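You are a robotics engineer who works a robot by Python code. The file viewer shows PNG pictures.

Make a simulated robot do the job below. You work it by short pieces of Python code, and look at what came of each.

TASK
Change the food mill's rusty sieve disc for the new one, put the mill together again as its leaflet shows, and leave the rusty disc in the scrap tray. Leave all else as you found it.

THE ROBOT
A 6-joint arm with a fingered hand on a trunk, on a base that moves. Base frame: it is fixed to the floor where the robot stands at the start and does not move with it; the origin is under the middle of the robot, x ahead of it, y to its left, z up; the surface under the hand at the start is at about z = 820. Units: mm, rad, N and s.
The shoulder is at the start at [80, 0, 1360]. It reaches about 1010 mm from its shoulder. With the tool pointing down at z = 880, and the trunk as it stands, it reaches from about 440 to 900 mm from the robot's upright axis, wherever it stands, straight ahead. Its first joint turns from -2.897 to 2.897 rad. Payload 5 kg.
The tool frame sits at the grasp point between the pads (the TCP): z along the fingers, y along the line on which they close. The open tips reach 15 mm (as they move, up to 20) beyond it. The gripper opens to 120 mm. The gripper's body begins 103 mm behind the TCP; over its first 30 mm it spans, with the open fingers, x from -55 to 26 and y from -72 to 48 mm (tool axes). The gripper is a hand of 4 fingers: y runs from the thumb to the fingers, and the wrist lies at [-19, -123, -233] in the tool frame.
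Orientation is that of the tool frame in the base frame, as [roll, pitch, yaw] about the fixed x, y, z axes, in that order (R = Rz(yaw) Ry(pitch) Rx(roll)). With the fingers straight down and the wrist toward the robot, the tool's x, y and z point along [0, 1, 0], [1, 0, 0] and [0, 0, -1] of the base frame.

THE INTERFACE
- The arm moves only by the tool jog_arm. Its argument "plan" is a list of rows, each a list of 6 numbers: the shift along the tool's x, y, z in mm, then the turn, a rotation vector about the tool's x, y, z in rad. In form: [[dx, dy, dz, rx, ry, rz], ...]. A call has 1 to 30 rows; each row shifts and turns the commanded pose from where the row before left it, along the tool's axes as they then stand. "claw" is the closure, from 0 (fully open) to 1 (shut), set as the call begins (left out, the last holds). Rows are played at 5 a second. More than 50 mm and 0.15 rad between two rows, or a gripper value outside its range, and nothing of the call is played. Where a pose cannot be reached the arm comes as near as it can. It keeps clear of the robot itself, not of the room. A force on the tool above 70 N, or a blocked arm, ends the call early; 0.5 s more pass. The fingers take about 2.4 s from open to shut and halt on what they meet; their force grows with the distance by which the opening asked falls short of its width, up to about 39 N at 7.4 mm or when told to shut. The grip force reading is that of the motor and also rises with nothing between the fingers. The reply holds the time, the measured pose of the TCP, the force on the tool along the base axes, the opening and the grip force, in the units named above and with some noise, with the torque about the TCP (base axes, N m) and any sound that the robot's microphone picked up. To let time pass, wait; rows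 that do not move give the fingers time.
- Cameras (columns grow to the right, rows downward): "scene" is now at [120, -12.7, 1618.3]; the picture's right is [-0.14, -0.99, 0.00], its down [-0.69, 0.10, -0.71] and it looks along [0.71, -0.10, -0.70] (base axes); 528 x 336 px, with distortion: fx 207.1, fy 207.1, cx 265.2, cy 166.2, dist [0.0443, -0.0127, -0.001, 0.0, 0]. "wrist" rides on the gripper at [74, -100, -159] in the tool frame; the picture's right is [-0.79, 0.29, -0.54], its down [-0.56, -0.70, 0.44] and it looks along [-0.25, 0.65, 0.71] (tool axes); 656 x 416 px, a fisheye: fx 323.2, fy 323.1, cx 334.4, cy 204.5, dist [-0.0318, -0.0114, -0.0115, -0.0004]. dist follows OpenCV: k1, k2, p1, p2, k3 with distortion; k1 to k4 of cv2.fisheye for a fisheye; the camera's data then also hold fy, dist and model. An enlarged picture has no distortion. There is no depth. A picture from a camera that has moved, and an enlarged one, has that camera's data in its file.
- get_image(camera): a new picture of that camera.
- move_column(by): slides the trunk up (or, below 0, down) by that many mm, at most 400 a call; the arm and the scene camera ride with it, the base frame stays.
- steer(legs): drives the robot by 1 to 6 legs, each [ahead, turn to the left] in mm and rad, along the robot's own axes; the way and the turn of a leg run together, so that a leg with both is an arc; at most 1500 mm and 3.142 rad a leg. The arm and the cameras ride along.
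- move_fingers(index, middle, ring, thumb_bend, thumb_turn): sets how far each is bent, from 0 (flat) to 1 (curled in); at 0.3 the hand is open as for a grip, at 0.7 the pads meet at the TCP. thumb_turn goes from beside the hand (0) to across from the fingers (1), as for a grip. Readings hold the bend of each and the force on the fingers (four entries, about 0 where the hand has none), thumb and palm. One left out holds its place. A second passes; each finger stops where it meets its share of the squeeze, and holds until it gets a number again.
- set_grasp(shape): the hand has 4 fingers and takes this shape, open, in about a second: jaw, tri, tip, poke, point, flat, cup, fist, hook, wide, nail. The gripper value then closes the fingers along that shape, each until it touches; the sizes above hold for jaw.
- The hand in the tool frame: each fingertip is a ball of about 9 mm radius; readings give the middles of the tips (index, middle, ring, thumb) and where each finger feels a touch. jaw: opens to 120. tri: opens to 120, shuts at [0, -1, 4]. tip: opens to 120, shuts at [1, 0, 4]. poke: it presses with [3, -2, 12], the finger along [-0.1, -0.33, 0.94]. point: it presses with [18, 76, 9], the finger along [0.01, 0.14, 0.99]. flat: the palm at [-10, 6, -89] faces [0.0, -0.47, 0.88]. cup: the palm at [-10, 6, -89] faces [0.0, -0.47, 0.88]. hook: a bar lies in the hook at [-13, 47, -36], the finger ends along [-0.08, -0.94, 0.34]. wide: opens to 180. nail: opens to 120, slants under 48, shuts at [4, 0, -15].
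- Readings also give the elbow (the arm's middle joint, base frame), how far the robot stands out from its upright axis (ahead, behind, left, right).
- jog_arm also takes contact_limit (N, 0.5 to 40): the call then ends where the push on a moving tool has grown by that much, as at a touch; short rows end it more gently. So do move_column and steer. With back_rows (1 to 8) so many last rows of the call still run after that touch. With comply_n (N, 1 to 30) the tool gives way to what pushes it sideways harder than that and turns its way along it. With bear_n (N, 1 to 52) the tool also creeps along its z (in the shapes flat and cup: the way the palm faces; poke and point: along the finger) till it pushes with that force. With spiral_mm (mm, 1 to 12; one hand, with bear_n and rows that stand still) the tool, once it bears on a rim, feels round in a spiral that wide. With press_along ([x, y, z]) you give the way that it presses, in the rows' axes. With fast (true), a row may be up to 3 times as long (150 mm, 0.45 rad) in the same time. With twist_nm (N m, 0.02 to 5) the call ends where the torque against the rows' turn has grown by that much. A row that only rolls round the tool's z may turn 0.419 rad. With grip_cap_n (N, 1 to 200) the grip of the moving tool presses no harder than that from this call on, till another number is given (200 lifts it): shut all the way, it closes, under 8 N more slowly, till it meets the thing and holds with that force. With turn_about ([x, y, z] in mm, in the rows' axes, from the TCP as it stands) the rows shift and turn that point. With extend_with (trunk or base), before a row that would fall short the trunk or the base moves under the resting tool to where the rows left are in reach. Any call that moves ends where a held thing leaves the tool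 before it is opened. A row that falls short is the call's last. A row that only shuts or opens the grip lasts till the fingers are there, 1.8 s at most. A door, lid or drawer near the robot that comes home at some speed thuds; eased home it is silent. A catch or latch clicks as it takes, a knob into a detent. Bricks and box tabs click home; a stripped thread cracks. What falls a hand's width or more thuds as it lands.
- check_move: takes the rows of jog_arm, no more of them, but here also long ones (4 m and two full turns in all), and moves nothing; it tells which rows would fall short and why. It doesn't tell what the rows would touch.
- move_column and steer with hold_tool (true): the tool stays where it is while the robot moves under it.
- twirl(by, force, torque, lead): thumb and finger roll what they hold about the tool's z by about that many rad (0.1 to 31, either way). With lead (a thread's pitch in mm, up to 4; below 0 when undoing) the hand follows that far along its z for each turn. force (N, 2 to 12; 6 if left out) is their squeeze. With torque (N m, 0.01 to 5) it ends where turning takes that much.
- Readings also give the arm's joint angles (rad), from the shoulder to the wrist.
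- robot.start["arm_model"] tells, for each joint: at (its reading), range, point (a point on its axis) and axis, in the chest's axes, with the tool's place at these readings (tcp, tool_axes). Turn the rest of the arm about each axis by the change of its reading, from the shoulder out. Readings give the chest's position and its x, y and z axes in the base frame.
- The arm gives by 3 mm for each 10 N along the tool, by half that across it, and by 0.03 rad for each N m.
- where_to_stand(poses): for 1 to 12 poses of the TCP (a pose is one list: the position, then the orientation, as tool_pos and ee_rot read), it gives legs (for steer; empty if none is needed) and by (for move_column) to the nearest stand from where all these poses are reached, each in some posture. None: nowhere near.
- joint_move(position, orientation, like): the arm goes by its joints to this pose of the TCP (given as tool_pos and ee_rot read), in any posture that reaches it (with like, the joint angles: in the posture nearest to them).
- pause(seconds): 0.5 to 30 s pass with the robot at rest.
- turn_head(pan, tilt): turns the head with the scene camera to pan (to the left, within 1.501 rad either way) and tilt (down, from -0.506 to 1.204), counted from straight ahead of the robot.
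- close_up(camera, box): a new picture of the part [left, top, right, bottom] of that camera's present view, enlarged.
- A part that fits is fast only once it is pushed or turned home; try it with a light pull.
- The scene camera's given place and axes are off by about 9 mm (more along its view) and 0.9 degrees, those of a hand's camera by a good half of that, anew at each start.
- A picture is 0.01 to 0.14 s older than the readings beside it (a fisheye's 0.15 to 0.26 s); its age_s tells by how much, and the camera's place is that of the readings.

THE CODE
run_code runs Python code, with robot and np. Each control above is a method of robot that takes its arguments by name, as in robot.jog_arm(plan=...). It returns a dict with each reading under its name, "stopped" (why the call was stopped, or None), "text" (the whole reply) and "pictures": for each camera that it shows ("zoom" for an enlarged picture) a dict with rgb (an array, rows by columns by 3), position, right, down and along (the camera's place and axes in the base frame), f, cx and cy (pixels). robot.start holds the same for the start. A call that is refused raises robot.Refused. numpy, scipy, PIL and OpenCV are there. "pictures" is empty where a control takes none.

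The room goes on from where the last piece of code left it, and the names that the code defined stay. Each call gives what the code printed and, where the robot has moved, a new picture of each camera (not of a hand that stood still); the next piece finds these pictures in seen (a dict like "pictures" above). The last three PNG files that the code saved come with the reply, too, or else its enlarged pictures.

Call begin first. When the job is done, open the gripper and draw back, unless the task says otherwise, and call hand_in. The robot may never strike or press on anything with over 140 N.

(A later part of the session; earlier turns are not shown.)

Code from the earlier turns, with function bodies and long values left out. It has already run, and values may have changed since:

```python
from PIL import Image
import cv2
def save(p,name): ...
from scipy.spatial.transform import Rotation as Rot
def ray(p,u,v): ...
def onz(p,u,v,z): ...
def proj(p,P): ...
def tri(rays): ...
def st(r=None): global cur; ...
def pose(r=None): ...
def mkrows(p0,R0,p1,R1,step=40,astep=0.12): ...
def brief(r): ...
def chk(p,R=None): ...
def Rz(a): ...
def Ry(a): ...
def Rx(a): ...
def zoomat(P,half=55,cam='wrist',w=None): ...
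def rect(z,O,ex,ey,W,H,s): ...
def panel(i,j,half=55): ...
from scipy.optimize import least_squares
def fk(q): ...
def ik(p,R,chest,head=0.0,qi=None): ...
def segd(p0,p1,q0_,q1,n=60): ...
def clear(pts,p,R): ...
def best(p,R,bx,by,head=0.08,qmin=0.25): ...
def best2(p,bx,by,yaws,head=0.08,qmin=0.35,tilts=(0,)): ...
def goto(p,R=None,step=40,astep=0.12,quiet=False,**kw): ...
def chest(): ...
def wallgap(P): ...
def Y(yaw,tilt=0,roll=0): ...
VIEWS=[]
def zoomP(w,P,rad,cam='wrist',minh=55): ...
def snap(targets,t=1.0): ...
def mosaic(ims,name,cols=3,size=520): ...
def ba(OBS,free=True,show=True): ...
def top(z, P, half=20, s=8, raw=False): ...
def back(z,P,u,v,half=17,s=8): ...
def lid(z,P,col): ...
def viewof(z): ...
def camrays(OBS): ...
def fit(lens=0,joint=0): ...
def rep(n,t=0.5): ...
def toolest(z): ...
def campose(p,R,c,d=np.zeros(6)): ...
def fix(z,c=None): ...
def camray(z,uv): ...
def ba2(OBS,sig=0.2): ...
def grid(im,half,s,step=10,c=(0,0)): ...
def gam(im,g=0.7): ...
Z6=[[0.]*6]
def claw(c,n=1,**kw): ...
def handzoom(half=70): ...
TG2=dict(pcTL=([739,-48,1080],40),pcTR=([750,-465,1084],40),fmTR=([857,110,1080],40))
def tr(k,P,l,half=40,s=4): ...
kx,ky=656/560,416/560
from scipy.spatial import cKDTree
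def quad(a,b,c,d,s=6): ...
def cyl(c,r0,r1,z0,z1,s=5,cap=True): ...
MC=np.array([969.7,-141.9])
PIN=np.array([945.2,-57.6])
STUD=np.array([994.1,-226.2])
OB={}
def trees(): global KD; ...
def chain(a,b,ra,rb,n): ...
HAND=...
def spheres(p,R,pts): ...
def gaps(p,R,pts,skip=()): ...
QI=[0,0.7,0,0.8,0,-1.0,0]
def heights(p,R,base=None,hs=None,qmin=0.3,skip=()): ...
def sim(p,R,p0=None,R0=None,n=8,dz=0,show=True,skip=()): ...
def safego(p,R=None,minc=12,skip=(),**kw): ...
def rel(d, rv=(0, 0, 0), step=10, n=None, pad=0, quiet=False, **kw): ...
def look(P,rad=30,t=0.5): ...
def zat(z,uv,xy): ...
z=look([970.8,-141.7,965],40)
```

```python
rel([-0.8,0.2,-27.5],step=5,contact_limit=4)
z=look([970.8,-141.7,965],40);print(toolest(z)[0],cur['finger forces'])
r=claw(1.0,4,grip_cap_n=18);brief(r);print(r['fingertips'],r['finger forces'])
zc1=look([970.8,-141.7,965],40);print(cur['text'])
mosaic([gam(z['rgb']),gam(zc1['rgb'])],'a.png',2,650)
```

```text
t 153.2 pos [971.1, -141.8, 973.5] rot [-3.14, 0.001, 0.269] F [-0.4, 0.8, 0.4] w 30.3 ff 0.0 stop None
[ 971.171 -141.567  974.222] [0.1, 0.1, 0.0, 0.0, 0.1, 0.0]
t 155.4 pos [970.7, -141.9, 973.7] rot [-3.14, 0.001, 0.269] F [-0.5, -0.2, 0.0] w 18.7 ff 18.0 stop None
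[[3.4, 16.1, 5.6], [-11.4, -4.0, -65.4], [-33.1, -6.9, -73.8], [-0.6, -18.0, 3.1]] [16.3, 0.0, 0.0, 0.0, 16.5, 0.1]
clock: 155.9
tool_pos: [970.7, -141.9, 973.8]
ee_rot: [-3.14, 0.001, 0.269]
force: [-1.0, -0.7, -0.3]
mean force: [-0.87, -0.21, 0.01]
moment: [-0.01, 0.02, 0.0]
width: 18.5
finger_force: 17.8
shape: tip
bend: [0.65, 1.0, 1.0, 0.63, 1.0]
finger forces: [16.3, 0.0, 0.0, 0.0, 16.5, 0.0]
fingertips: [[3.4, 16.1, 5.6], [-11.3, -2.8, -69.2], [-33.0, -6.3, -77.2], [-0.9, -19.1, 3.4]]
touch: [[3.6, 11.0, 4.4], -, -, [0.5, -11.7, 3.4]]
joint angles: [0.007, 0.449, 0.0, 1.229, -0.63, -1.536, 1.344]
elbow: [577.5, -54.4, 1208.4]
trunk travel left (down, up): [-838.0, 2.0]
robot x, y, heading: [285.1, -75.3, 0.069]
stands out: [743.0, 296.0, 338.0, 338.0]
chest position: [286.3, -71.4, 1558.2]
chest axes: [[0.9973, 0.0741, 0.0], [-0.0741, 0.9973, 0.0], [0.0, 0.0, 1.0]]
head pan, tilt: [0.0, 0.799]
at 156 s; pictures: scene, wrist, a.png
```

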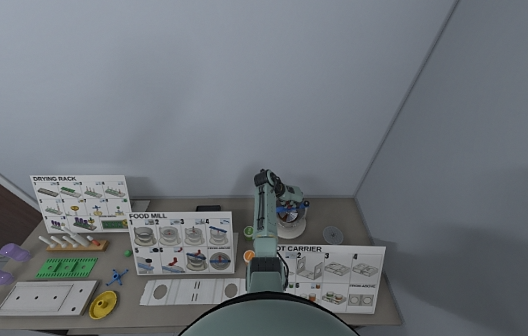

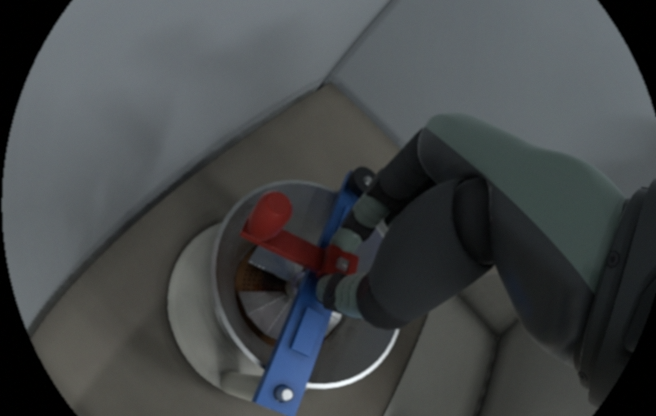

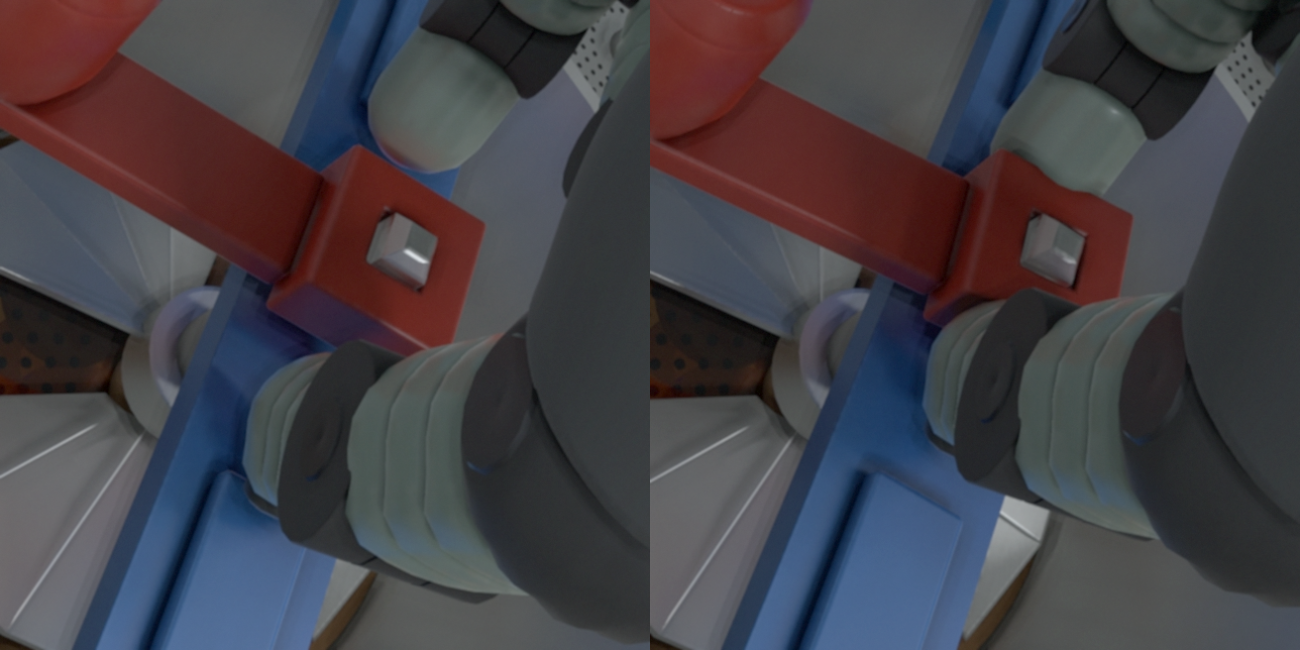

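```python
r=rel([0,0,6],step=2,contact_limit=8)
r=rel([0,0,24],step=4,contact_limit=8)
zc2=look(pose()[0]+[0,0,-10],45);print(cur['mean force'],cur['fingertips'],cur['width'])
zb=zoomP(VIEWS[-1]['w'],pose()[0]+[25,7,0],70);
mosaic([gam(zc2['rgb']),gam(zb['rgb'])],'a.png',2,650)
```

```text
t 156.8 pos [970.1, -141.4, 980.6] rot [-3.14, -0.001, 0.269] F [-0.8, -0.1, -0.8] w 18.5 ff 17.7 stop None
t 158.3 pos [970.9, -140.3, 1004.3] rot [-3.14, -0.001, 0.269] F [-0.2, -0.2, -0.7] w 17.5 ff 18.5 stop None
[-0.13, 0.38, -0.25] [[1.9, 16.8, 4.7], [-11.3, -2.8, -69.2], [-32.7, -4.6, -78.7], [3.2, -17.4, 3.0]] 17.5
at 159 s; pictures: scene, wrist, a.png
```

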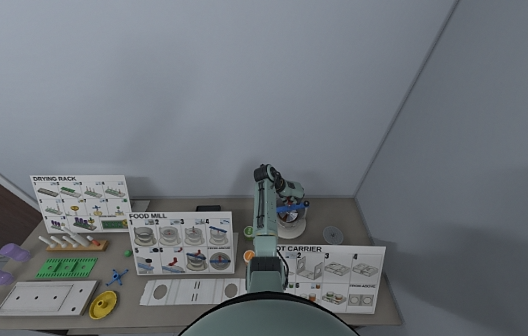

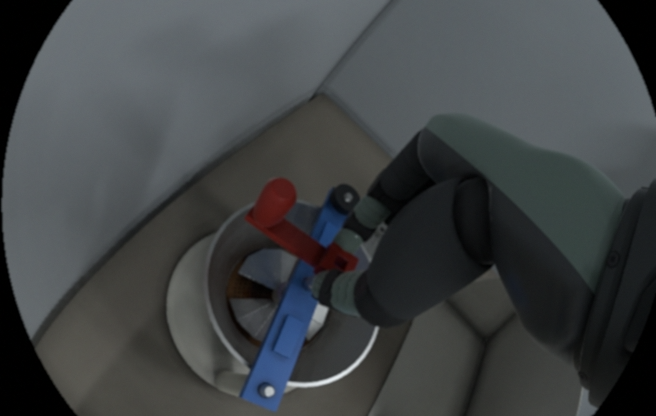

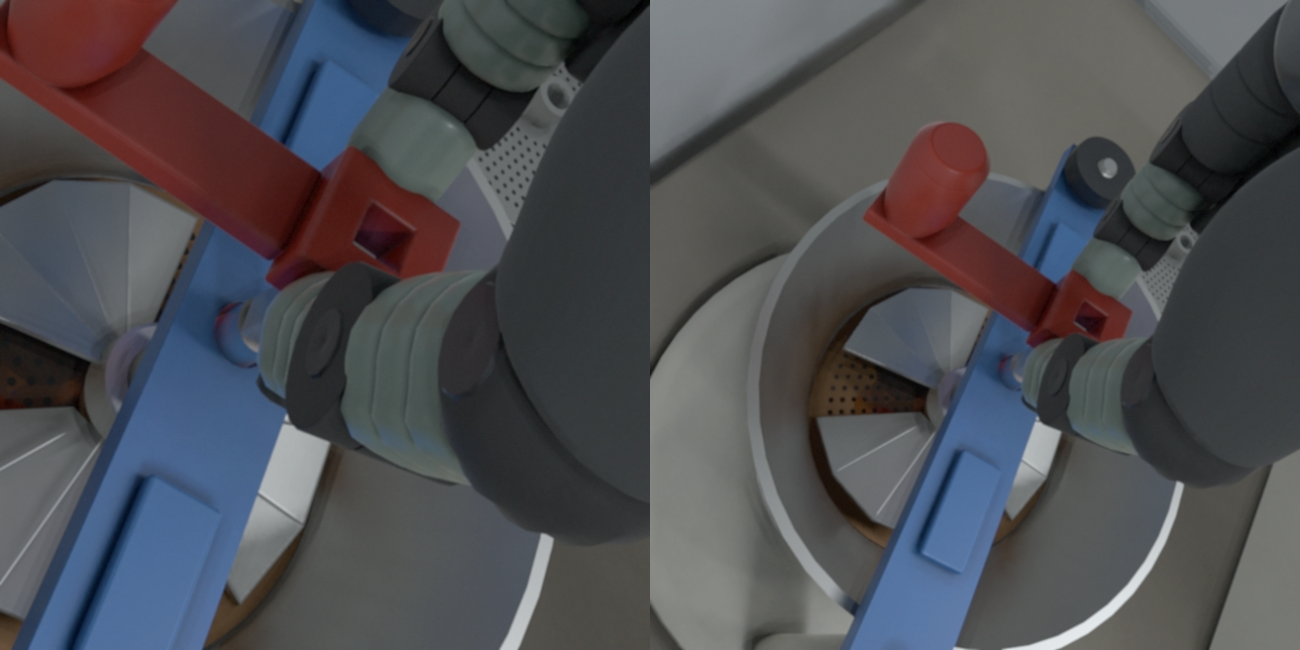

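```python
nn=np.array([np.cos(0.27),np.sin(0.27),0]);K0=np.array([970.8,-141.75,0])+nn*56
ims=[grid(gam(top(VIEWS[i]['mill'],K0+[0,0,998],25,7)),25,7,5) for i in (0,1,2,3,4,5,6,11)]
mosaic(ims,'a.png',4,350)
ims=[grid(gam(top(VIEWS[i]['mill'],K0+[0,0,966],25,7)),25,7,5) for i in (0,1,2,3,4,5,6,11)]
mosaic(ims,'b.png',4,350)
zb['R']=zc2['R'];zb['p']=zc2['p']
Image.fromarray(cv2.resize(gam(zb['rgb'])[100:400,190:490],(1200,1200),interpolation=cv2.INTER_CUBIC)).save('c.png');print(zb['rgb'].shape)
```

```text
(656, 656, 3)
at 159 s; pictures: a.png, b.png, c.png
```

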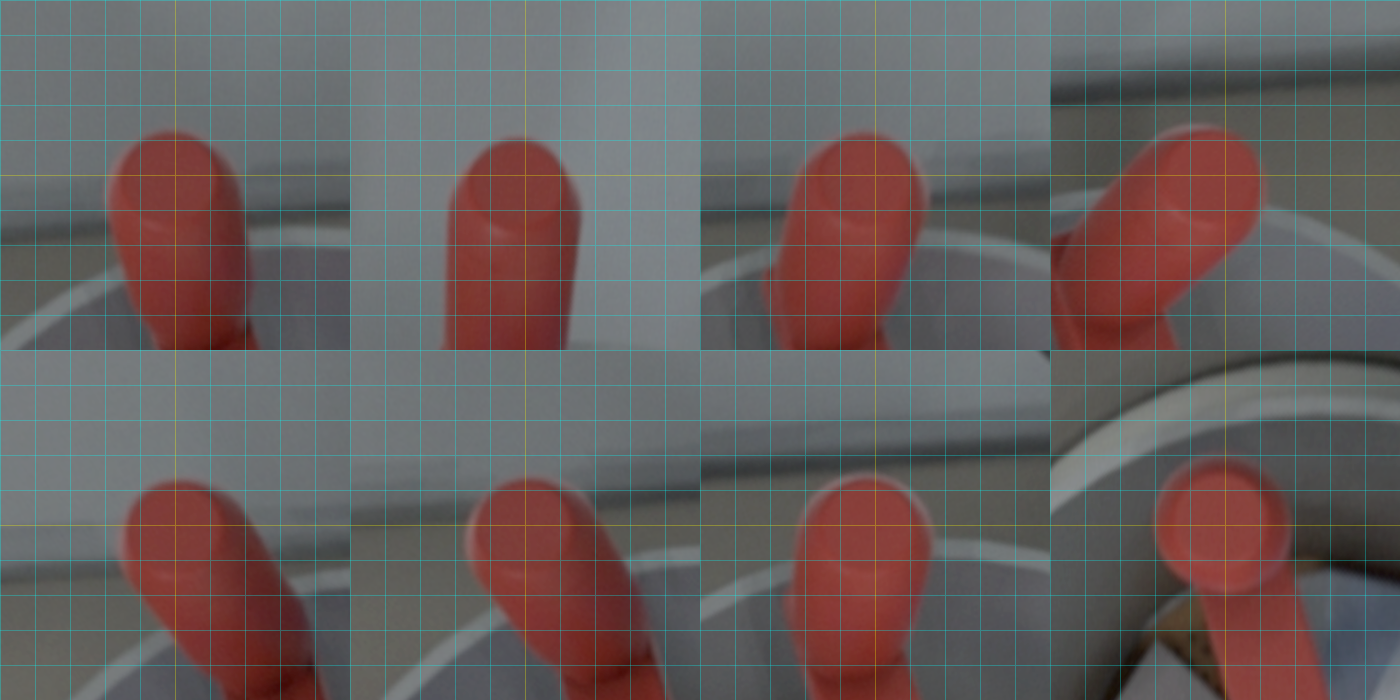

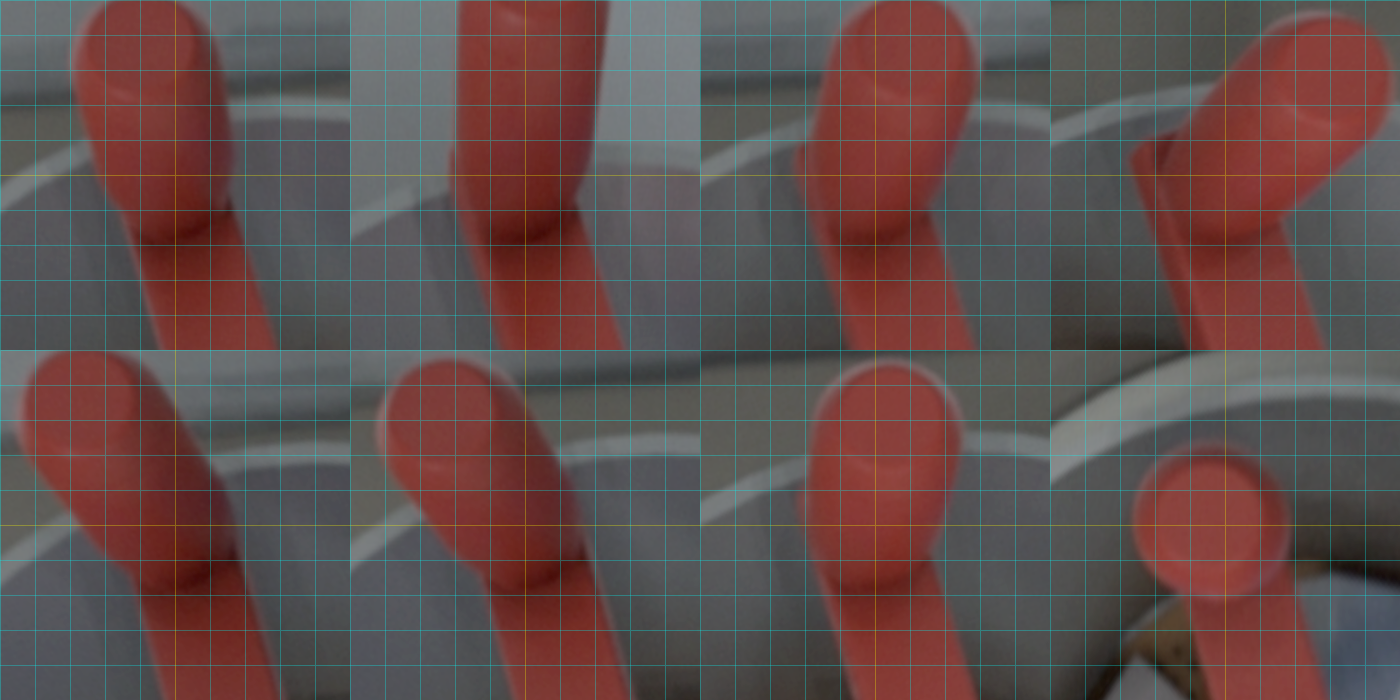

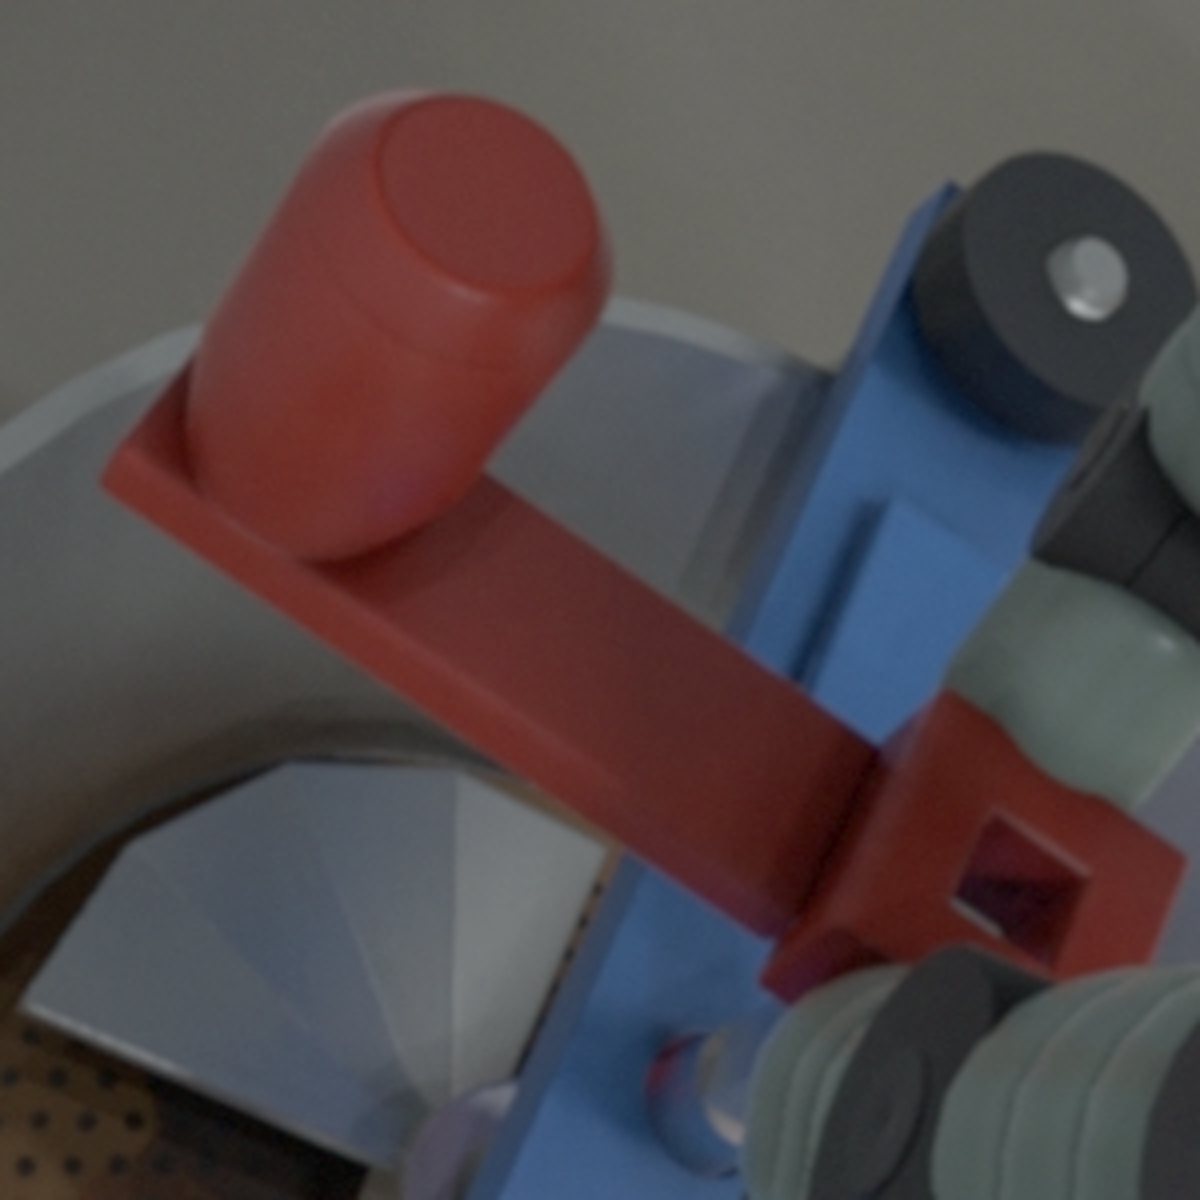

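```python
def pnp(z,pairs,p0,R0):
    zz=fix(z);M=np.array([a for a,b in pairs],float);U=np.array([b for a,b in pairs],float)
    def f(x):
        P=M@(Rot.from_rotvec(x[3:]).as_matrix()@R0).T+x[:3]
        return ((proj(zz,P)-U)/zz['f']*np.linalg.norm(P-zz['position'],axis=1)[:,None]).ravel()
    s=least_squares(f,np.r_[p0,0,0,0],x_scale=[1,1,1,.02,.02,.02],loss='soft_l1',f_scale=0.3)
    R=Rot.from_rotvec(s.x[3:]).as_matrix()@R0
    print('pnp pos',s.x[:3].round(1),'rpy deg',Rot.from_matrix(R).as_euler('xyz',degrees=True).round(1),'res',np.abs(s.fun).reshape(-1,2).max(1).round(2))
    return s.x[:3],R
def intool(z,p,R):
    pt,Rt=toolest(z);return Rt.T@(p-pt),Rt.T@R
h=10.65;g=4.35
CR=dict(knob=(55.8,0,25.5),eT=(63.7,8,-6.3),eB=(63.7,8,-12),pm=(h,-h,0),mm=(-h,-h,0),pp=(h,h,0),mp=(-h,h,0),ppB=(h,h,-12),hpm=(g,-g,0),hmm=(-g,-g,0),hpp=(g,g,0),hmp=(-g,g,0))
cl=dict(knob=(488,192),eT=(128,446),eB=(100,482),pm=(948,690),mm=(1186,858),pp=(848,925),ppB=(762,983),hpm=(998,812),hmm=(1092,878),hpp=(953,897))
pc,Rc=pnp(zb,[(CR[k],(190+(u+.5)/4-.5,100+(v+.5)/4-.5)) for k,(u,v) in cl.items()],pose()[0],Rz(0.27))
cp,cR=intool(zb,pc,Rc);print(cp,cR)
```

```text
pnp pos [ 973.6 -138.2 1006.2] rpy deg [ 0.5  1.8 11.6] res [0.42 0.12 0.34 0.64 0.55 0.82 0.98 0.59 0.16 0.51]
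[ 3.109 -2.099 -2.981] [[ 0.997  0.067  0.029]
 [ 0.067 -0.998  0.01 ]
 [ 0.03  -0.008 -1.   ]]
at 159 s; pictures: none, as the robot has not moved
```

```python
def boxl(x0,x1,y0,y1,z0,z1):
    c=[(x0,y0),(x1,y0),(x1,y1),(x0,y1),(x0,y0)]
    return [np.array([(a,b,z0) for a,b in c]),np.array([(a,b,z1) for a,b in c])]+[np.array([(a,b,z0),(a,b,z1)]) for a,b in c[:4]]
def circ(c,r,n=48):
    a=np.linspace(0,2*np.pi,n+1);return np.stack([c[0]+r*np.cos(a),c[1]+r*np.sin(a),np.full(n+1,c[2])],1)
def overlay(z,lines,p=np.zeros(3),R=np.eye(3),box=None,size=1000,g=0.7,col=(255,255,0),extra=()):
    zz=fix(z);im=gam(z['rgb'],g);box=box or [0,0,im.shape[1],im.shape[0]]
    im=im[box[1]:box[3],box[0]:box[2]];k=size/im.shape[1];im=cv2.resize(im,None,fx=k,fy=k,interpolation=cv2.INTER_CUBIC)
    for L,c in [(np.array(L,float)@R.T+p,col) for L in lines]+[(np.array(L,float),(0,255,0)) for L in extra]:
        uv=(proj(zz,L)-box[:2]+.5)*k-.5
        cv2.polylines(im,[np.round(uv*16).astype(np.int32)],False,c,1,cv2.LINE_AA,4)
    return im
CRL=boxl(-h,h,-h,h,-12,0)+boxl(-g,g,-g,g,0,0)+boxl(h,63.7,-8,8,-12,-6.3)+[circ((55.8,0,25.5),6.7),circ((55.8,0,20),9)]
zpre=VIEWS[-3]['z']
Image.fromarray(np.hstack([overlay(zb,CRL,pc,Rc,[190,100,510,420],900),overlay(VIEWS[-4]['z'],CRL,np.array([970.9,-142.7,972.5]),Rz(0.275),size=900)])).save('a.png')
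```

```text
at 159 s; pictures: a.png
```

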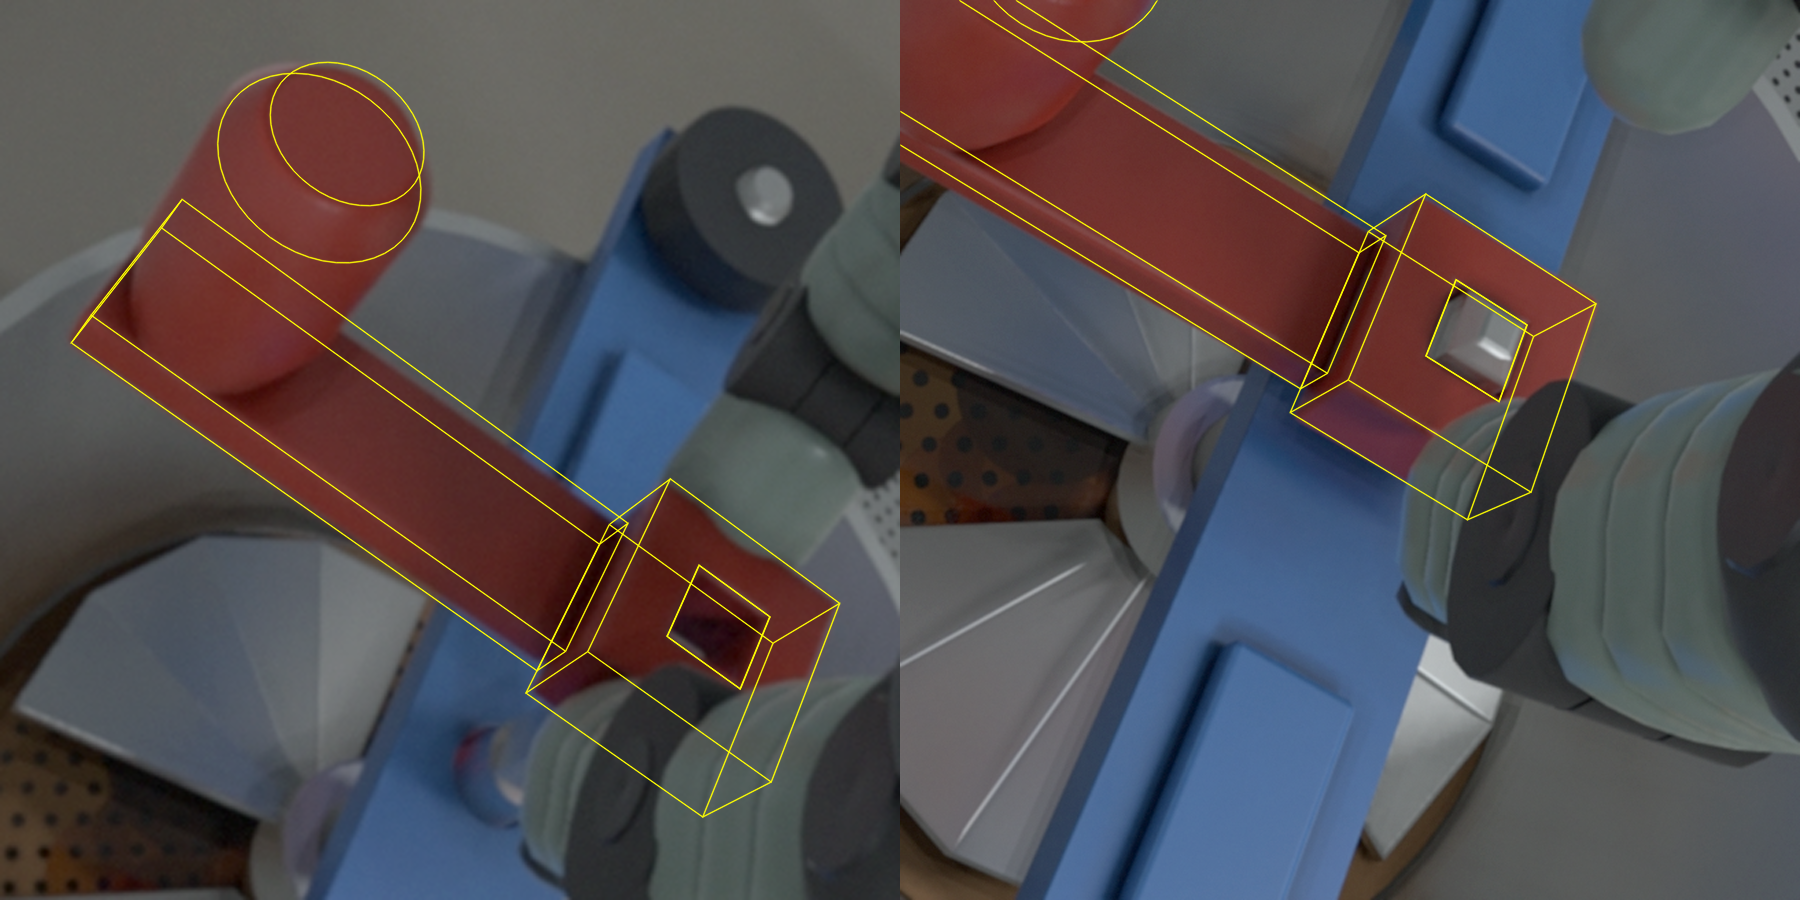

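```python
CR['eT']=(63.7,7.6,-6.3);CR['eB']=(63.7,7.6,-12)
CRL=boxl(-h,h,-h,h,-12,0)+boxl(-g,g,-g,g,0,0)+boxl(h,63.7,-7.6,7.6,-12,-6.3)+[circ((55.8,0,25.5),6.7),circ((55.8,0,20),9)]
cl2={k:v for k,v in cl.items() if k not in('pp',)}
pc,Rc=pnp(zb,[(CR[k],(190+(u+.5)/4-.5,100+(v+.5)/4-.5)) for k,(u,v) in cl2.items()],pose()[0],Rz(0.27))
cp,cR=intool(zb,pc,Rc);print(cp)
Image.fromarray(overlay(zb,CRL,pc,Rc,[190,100,510,420],900)).save('a.png')
for P in([1025,70,834],[1020,60,834],[1030,80,834]):
    for y_ in(0.4,0.5,0.6,0.7):print(P,y_,heights(P,Y(y_))[:1])
```

```text
pnp pos [ 973.6 -138.  1006.2] rpy deg [ 0.5  1.9 11.7] res [0.16 0.07 0.24 0.59 0.47 1.07 0.53 0.08 0.58]
[ 3.21  -2.253 -3.04 ]
[1025, 70, 834] 0.4 [(1560, 0.48, {'hand': (21, 'wall'), 'wrist': (46, 'bridge'), 'fore': (53, 'pc'), 'up': (140, 'pc')})]
[1025, 70, 834] 0.5 [(1560, 0.37, {'hand': (19, 'wall'), 'wrist': (42, 'bridge'), 'fore': (64, 'pc'), 'up': (147, 'pc')})]
[1025, 70, 834] 0.6 [(1540, 0.53, {'hand': (17, 'wall'), 'wrist': (39, 'bridge'), 'fore': (44, 'pc'), 'up': (122, 'pc')})]
[1025, 70, 834] 0.7 [(1540, 0.4, {'hand': (16, 'wall'), 'wrist': (37, 'bridge'), 'fore': (60, 'pc'), 'up': (130, 'pc')})]
[1020, 60, 834] 0.4 [(1560, 0.56, {'hand': (27, 'wall'), 'wrist': (39, 'bridge'), 'fore': (42, 'pc'), 'up': (137, 'pc')})]
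[1020, 60, 834] 0.5 [(1560, 0.48, {'hand': (25, 'wall'), 'wrist': (35, 'bridge'), 'fore': (50, 'pc'), 'up': (139, 'pc')})]
[1020, 60, 834] 0.6 [(1560, 0.33, {'hand': (23, 'wall'), 'wrist': (32, 'bridge'), 'fore': (66, 'pc'), 'up': (149, 'pc')})]
[1020, 60, 834] 0.7 [(1540, 0.5, {'hand': (22, 'wall'), 'wrist': (30, 'bridge'), 'fore': (48, 'pc'), 'up': (123, 'pc')})]
[1030, 80, 834] 0.4 [(1560, 0.35, {'hand': (15, 'wall'), 'wrist': (54, 'bridge'), 'fore': (59, 'fm'), 'up': (149, 'pc')})]
[1030, 80, 834] 0.5 [(1540, 0.55, {'hand': (13, 'wall'), 'wrist': (50, 'bridge'), 'fore': (46, 'pc'), 'up': (123, 'pc')})]
[1030, 80, 834] 0.6 [(1540, 0.45, {'hand': (12, 'wall'), 'wrist': (47, 'bridge'), 'fore': (56, 'pc'), 'up': (128, 'pc')})]
[1030, 80, 834] 0.7 [(1520, 0.56, {'hand': (11, 'wall'), 'wrist': (45, 'bridge'), 'fore': (41, 'pc'), 'up': (107, 'pc')})]
at 159 s; pictures: a.png
```

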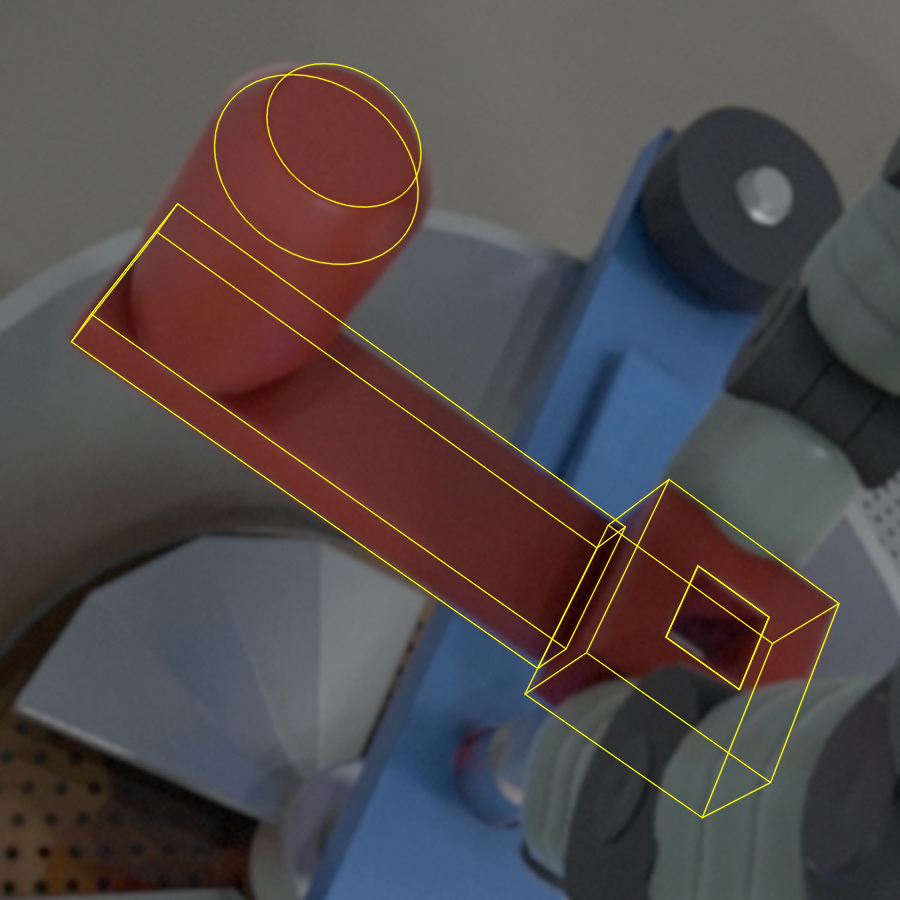

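```python
safego([970,-140,1040],step=20)
safego([1000,40,1040],Y(0.45),astep=0.1)
safego([1015,65,900],Y(0.45),step=25)
safego([1015,65,855],Y(0.45),step=15,contact_limit=6)
print(cur['joint angles'],cur['elbow'],cur['chest position'])
z=look(pose()[0]+[-15,25,0],60);save(z,'a.png')
r=robot.close_up(camera='scene',box=[200,170,320,290]); save(r['pictures']['zoom'],'b.png')
```

```text
t 159.7 pos [969.8, -140.3, 1039.5] rot [-3.14, -0.003, 0.27] F [0.3, 0.2, 0.2] w 17.7 ff 17.5 stop None
t 163.7 pos [999.2, 39.6, 1039.3] rot [-3.14, -0.001, 2.022] F [-0.3, 0.0, -0.3] w 16.1 ff 18.3 stop None
gaps {'hand': (5, 'fm'), 'wrist': (89, 'fm'), 'fore': (48, 'pc'), 'up': (140, 'pc')} ikerr 0.0 q [-0.03  0.46  0.    0.99  0.27 -0.85 -0.46]
Traceback (most recent call last):
  File "code39", line 4, in <module>
    safego([1015,65,900],Y(0.45),step=25)
    ~~~~~~^^^^^^^^^^^^^^^^^^^^^^^^^^^^^^^
  File "code31", line 70, in safego
    sim(p,R,skip=skip); raise RuntimeError('unsafe move')
                        ^^^^^^^^^^^^^^^^^^^^^^^^^^^^^^^^^
RuntimeError: unsafe move
at 164 s; pictures: scene, wrist
```

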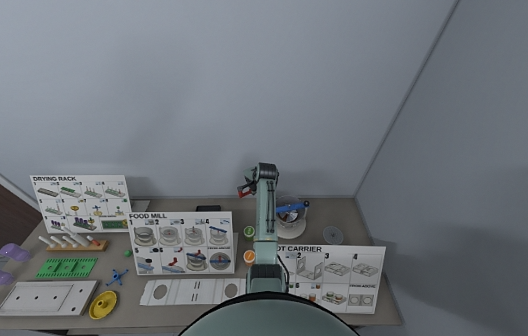

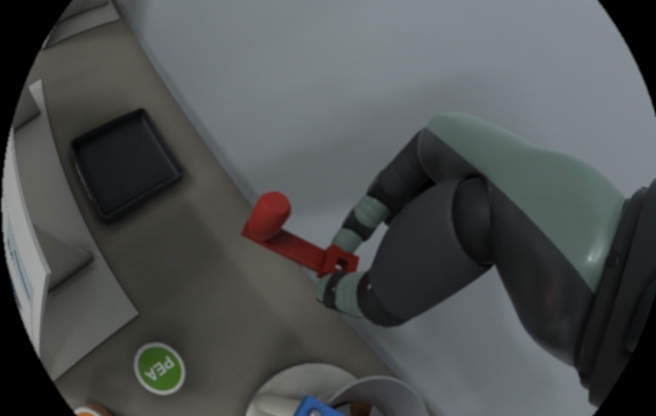

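```python
z=look(pose()[0]+pose()[1]@[22,0,-8],55);save(z,'a.png');print(cur['fingertips'],cur['width'],cur['touch'],cur['finger forces'])
for P in([1020,50],[1025,60],[1025,40]):
    for y_ in(0.45,0.6,0.7):
        print(P,y_,end=' ');sim(P+[834],Y(y_),np.array(P+[1040.]),Y(y_),n=14)
```

```text
[[1.8, 16.1, 5.2], [-11.3, -2.8, -69.2], [-32.7, -4.6, -78.7], [-0.2, -17.8, 2.7]] 16.1 [[2.3, 11.5, 4.6], None, None, [0.1, -10.6, 3.0]] [15.8, 0.0, 0.0, 0.1, 16.0, 0.1]
[1020, 50] 0.45 gaps {'hand': (19, 'fm'), 'wrist': (30, 'bridge'), 'fore': (38, 'pc'), 'up': (134, 'pc')} ikerr 0.0 q [-0.01  0.59  0.    0.55  0.41 -0.57 -0.65]
[1020, 50] 0.6 gaps {'hand': (24, 'wall'), 'wrist': (26, 'bridge'), 'fore': (49, 'pc'), 'up': (134, 'pc')} ikerr 0.0 q [ 0.02  0.68  0.    0.39  0.61 -0.58 -0.98]
[1020, 50] 0.7 gaps {'hand': (23, 'wall'), 'wrist': (25, 'bridge'), 'fore': (59, 'pc'), 'up': (134, 'pc')} ikerr 2.8 q [ 0.03  0.76  0.    0.21  0.76 -0.56 -1.23]
[1025, 60] 0.45 gaps {'hand': (16, 'fm'), 'wrist': (37, 'bridge'), 'fore': (46, 'pc'), 'up': (134, 'pc')} ikerr 0.0 q [-0.02  0.63  0.    0.47  0.42 -0.53 -0.65]
[1025, 60] 0.6 gaps {'hand': (18, 'wall'), 'wrist': (33, 'bridge'), 'fore': (56, 'pc'), 'up': (134, 'pc')} ikerr 1.1 q [ 0.    0.76  0.    0.21  0.69 -0.49 -1.07]
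[1025, 60] 0.7 gaps {'hand': (17, 'wall'), 'wrist': (31, 'bridge'), 'fore': (65, 'pc'), 'up': (134, 'pc')} ikerr 6.2 q [ 0.02  0.77  0.    0.21  0.75 -0.54 -1.2 ]
[1025, 40] 0.45 gaps {'hand': (22, 'wall'), 'wrist': (25, 'bridge'), 'fore': (42, 'pc'), 'up': (134, 'pc')} ikerr 0.0 q [ 0.01  0.62  0.    0.5   0.45 -0.56 -0.7 ]
[1025, 40] 0.6 gaps {'hand': (19, 'wall'), 'wrist': (23, 'bridge'), 'fore': (54, 'pc'), 'up': (134, 'pc')} ikerr 0.4 q [ 0.04  0.76  0.    0.21  0.71 -0.51 -1.11]
[1025, 40] 0.7 gaps {'hand': (18, 'wall'), 'wrist': (23, 'bridge'), 'fore': (64, 'pc'), 'up': (134, 'pc')} ikerr 5.7 q [ 0.05  0.77  0.    0.21  0.76 -0.56 -1.24]
at 164 s; pictures: scene, wrist, a.png
```

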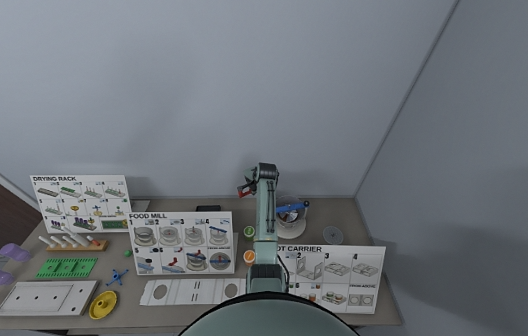

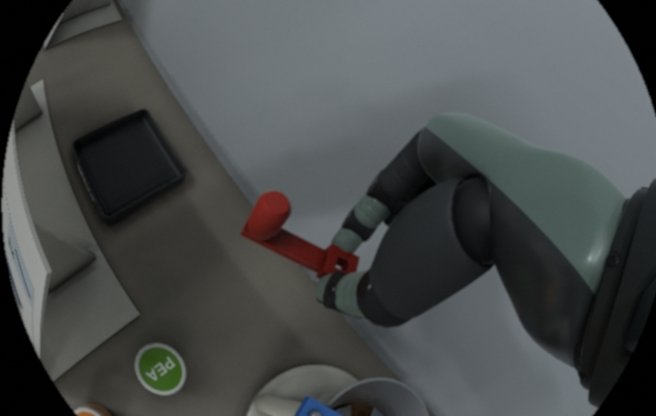

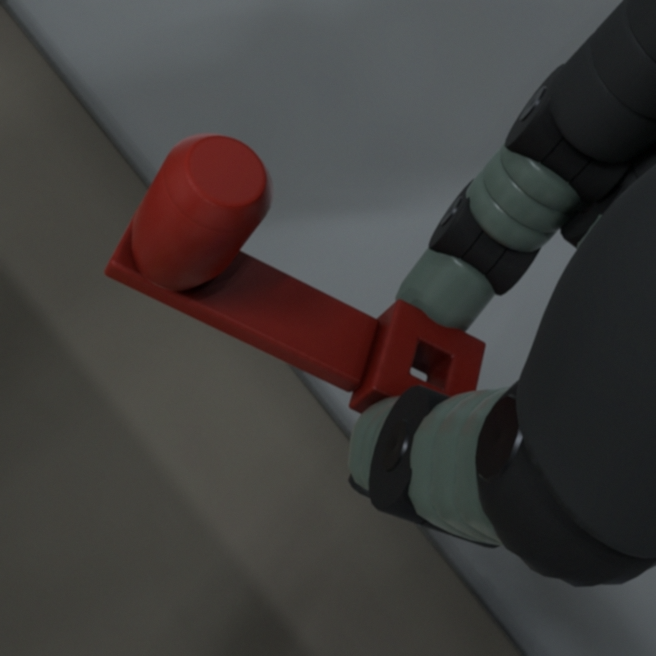

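```python
safego([1021,50,1040],Y(0.5))
safego([1021,50,860],Y(0.5),step=20)
print(cur['joint angles'],cur['elbow'],cur['chest position'])
z=look(pose()[0]+pose()[1]@[22,0,-8],55);save(z,'a.png')
r=robot.close_up(camera='scene',box=[200,170,320,290]); save(r['pictures']['zoom'],'b.png')
```

```text
t 165.0 pos [1020.2, 48.7, 1041.1] rot [-3.141, 0.001, 2.076] F [0.4, -0.4, 0.3] w 16.1 ff 18.1 stop None
t 167.5 pos [1021.2, 50.9, 861.3] rot [-3.141, 0.0, 2.074] F [0.5, 0.6, -0.2] w 16.2 ff 18.0 stop None
[0.0, 0.546, 0.0, 0.721, 0.396, -0.709, -0.658] [609.8, -50.9, 1230.4] [286.8, -71.4, 1558.2]
at 168 s; pictures: scene, wrist, a.png, b.png
```

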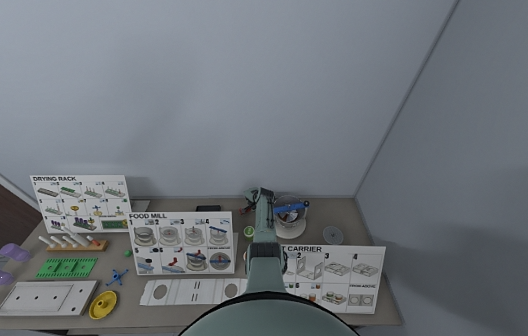

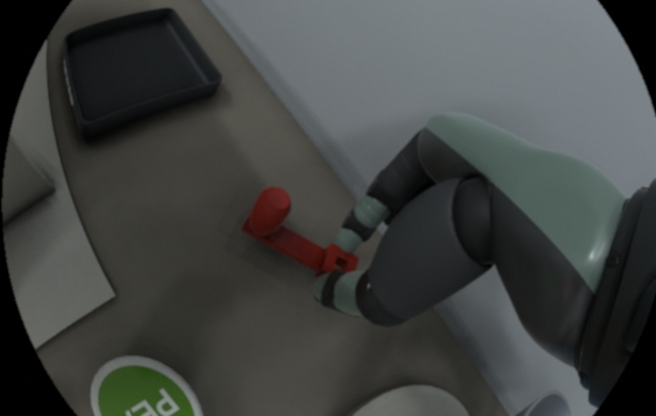

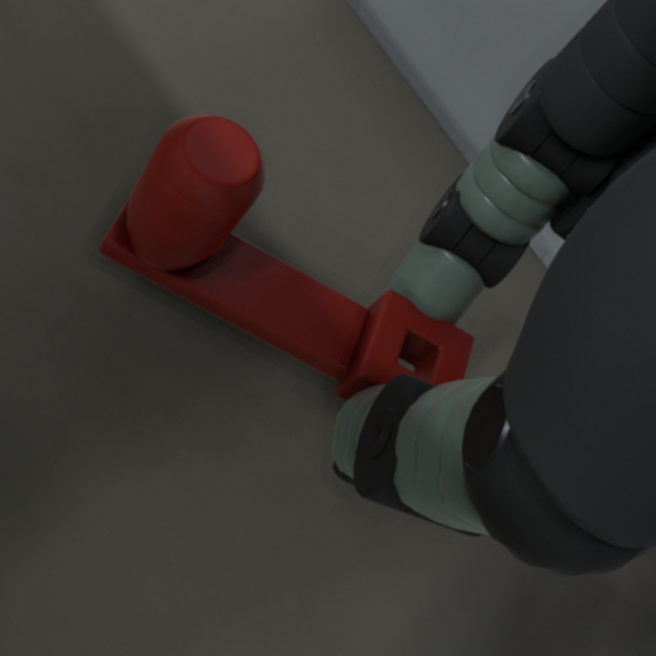

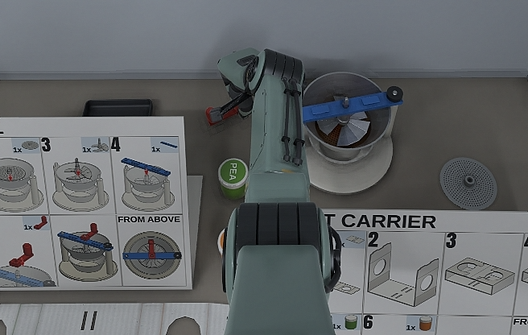

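```python
r=rel([0,0,-18],step=6,contact_limit=3)
r=rel([0,0,-14],step=1.5,contact_limit=3)
z=look(pose()[0]+pose()[1]@[22,0,-8],55);save(z,'a.png');print(cur['tool_pos'],cur['mean force'],cur['fingertips'],cur['width'],cur['touch'],cur['finger forces'])
```

```text
t 169.1 pos [1020.1, 50.7, 840.7] rot [-3.141, 0.001, 2.074] F [-0.3, -0.9, -0.2] w 16.2 ff 17.4 stop None
t 171.0 pos [1022.1, 51.3, 834.5] rot [3.141, 0.001, 2.074] F [-0.7, -0.8, -0.2] w 16.2 ff 18.1 stop stopped in row 7: the force on the tool changed by as much as was asked; the commanded pose now lies on the row's line, as far along as the tool got
[1021.1, 50.3, 836.0] [0.05, -0.3, 0.35] [[1.8, 16.1, 5.2], [-11.3, -2.8, -69.2], [-32.7, -4.6, -78.7], [0.7, -18.1, 2.9]] 16.2 [[2.8, 11.2, 4.2], None, None, [0.8, -12.2, 4.0]] [17.1, 0.0, 0.1, 0.0, 16.6, 0.0]
at 172 s; pictures: scene, wrist, a.png
```

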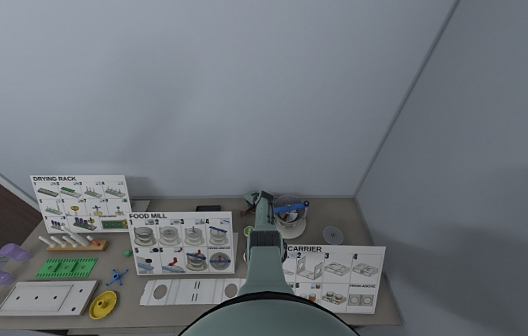

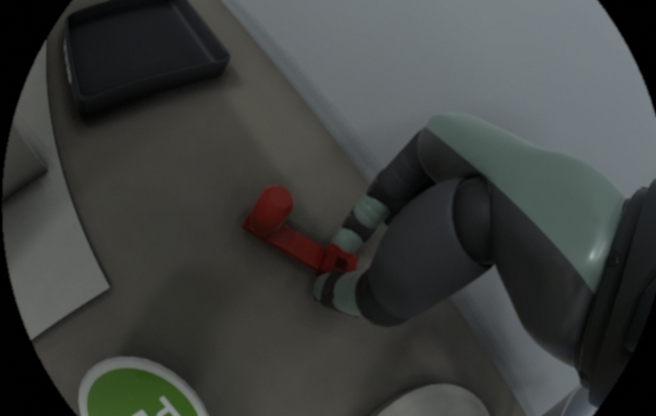

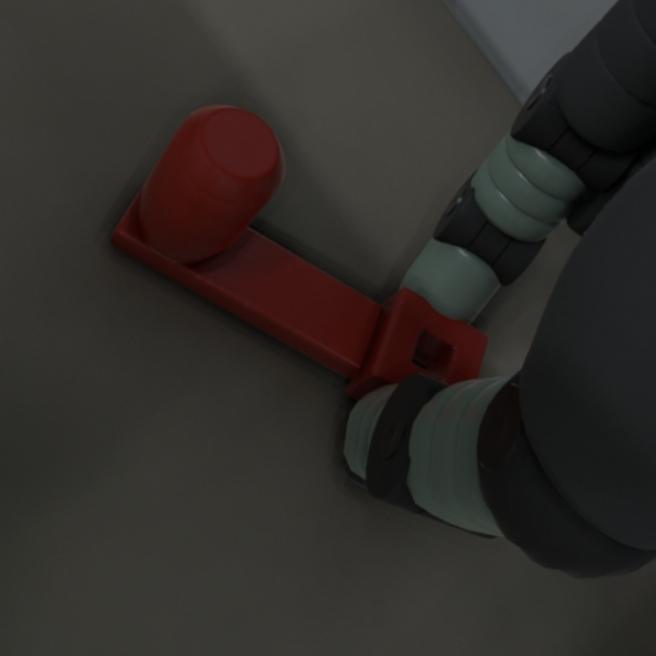

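```python
r=claw(0.70,4);brief(r)
za=look(pose()[0]+pose()[1]@[22,0,-8],55)
rel([0,0,40],step=10)
zb=look([1008,72,835],55)
safego([1021,50,1040],step=30)
mosaic([gam(za['rgb']),gam(zb['rgb'])],'a.png',2,656)
```

```text
t 174.2 pos [1021.2, 50.3, 836.3] rot [3.141, 0.001, 2.074] F [-0.9, -0.9, 0.8] w 34.0 ff 0.0 stop None
t 176.0 pos [1019.9, 51.7, 875.7] rot [3.141, 0.001, 2.074] F [1.0, 0.3, 0.5] w 37.2 ff 0.1 stop None
t 178.1 pos [1021.2, 50.6, 1039.6] rot [3.141, 0.001, 2.074] F [0.3, -0.4, 0.4] w 37.2 ff 0.1 stop None
at 178 s; pictures: scene, wrist, a.png
```

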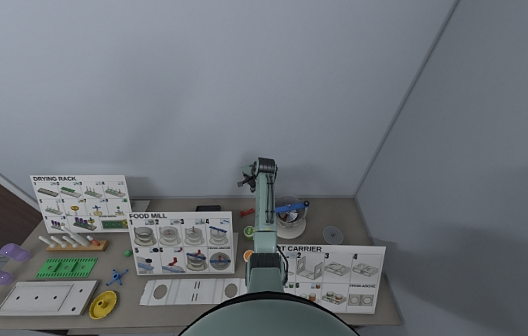

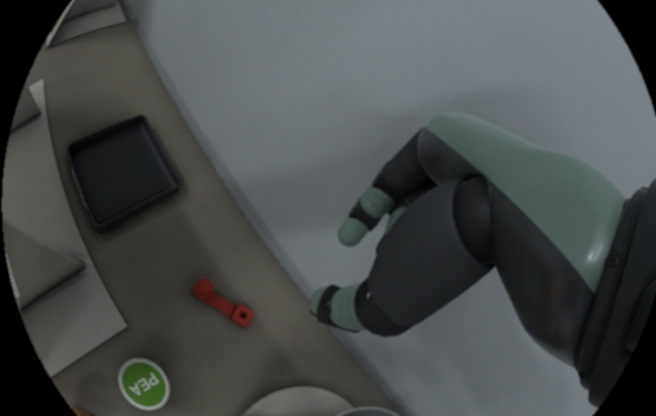

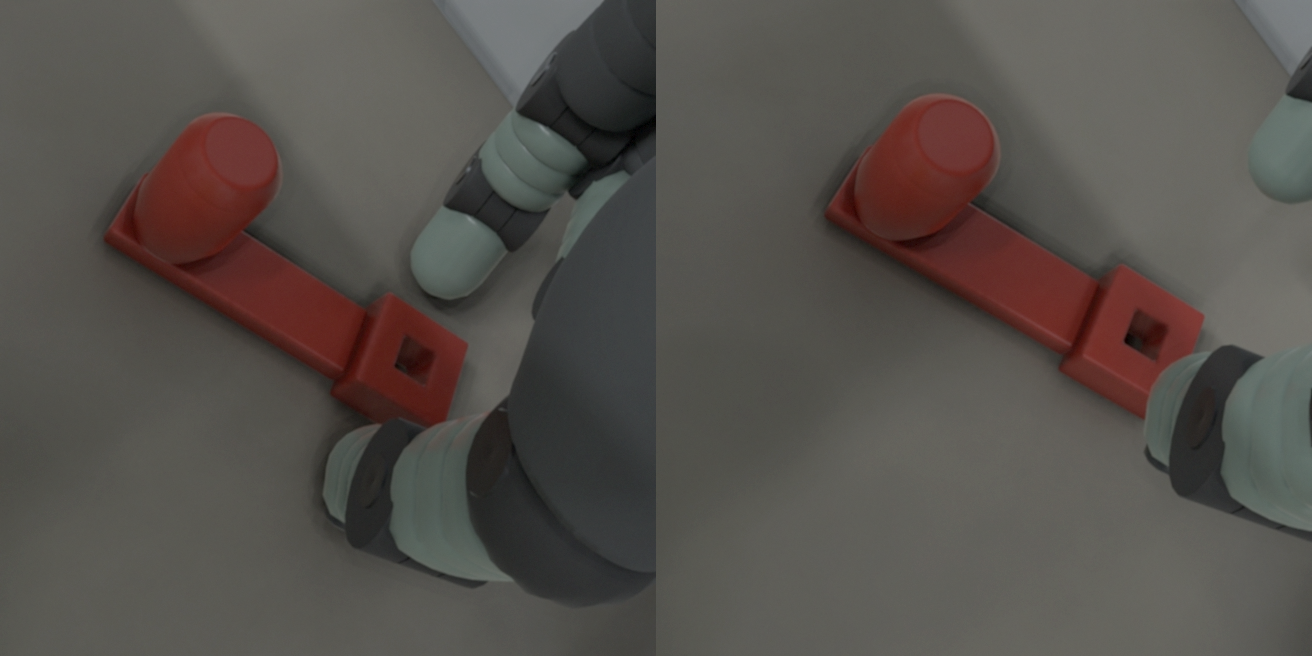

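```python
ZCRa,ZCRb=za,zb
OB['crank']=np.vstack([cyl([1021,51],13,13,820,833),cyl([994,100],10,10,820,858)]);trees()
claw(0.62)
safego([994,-226,1040],Y(0.28))
safego([994.3,-226,995],Y(0.28),step=20)
z=look([994,-226,958],28);ZN0=z
NUTL=[circ((0,0,0),14),circ((0,0,10),14),circ((0,0,14.4),3.2)]
mosaic([overlay(z,NUTL,np.array([994.1,-226.2,953.6]),size=656),grid(gam(top(z,[994.1,-226.2,963.6],25,13)),25,13,5)],'a.png',2,656)
print(toolest(z)[0],cur['fingertips'],cur['width'])
```

```text
t 185.1 pos [991.7, -227.1, 1042.2] rot [-3.14, -0.004, 1.849] F [-1.0, 0.6, 0.6] w 41.2 ff 0.0 stop None
t 186.2 pos [997.7, -225.2, 991.8] rot [-3.139, 0.001, 1.85] F [-0.2, -0.1, -0.2] w 41.2 ff 0.0 stop None
  SHORT by 4.7 []
[ 997.244 -224.936  992.82 ] [[-0.5, 30.9, 4.9], [-10.5, -4.2, -56.0], [-32.6, -8.5, -65.7], [0.4, -33.1, 3.8]] 41.2
at 187 s; pictures: scene, wrist, a.png
```

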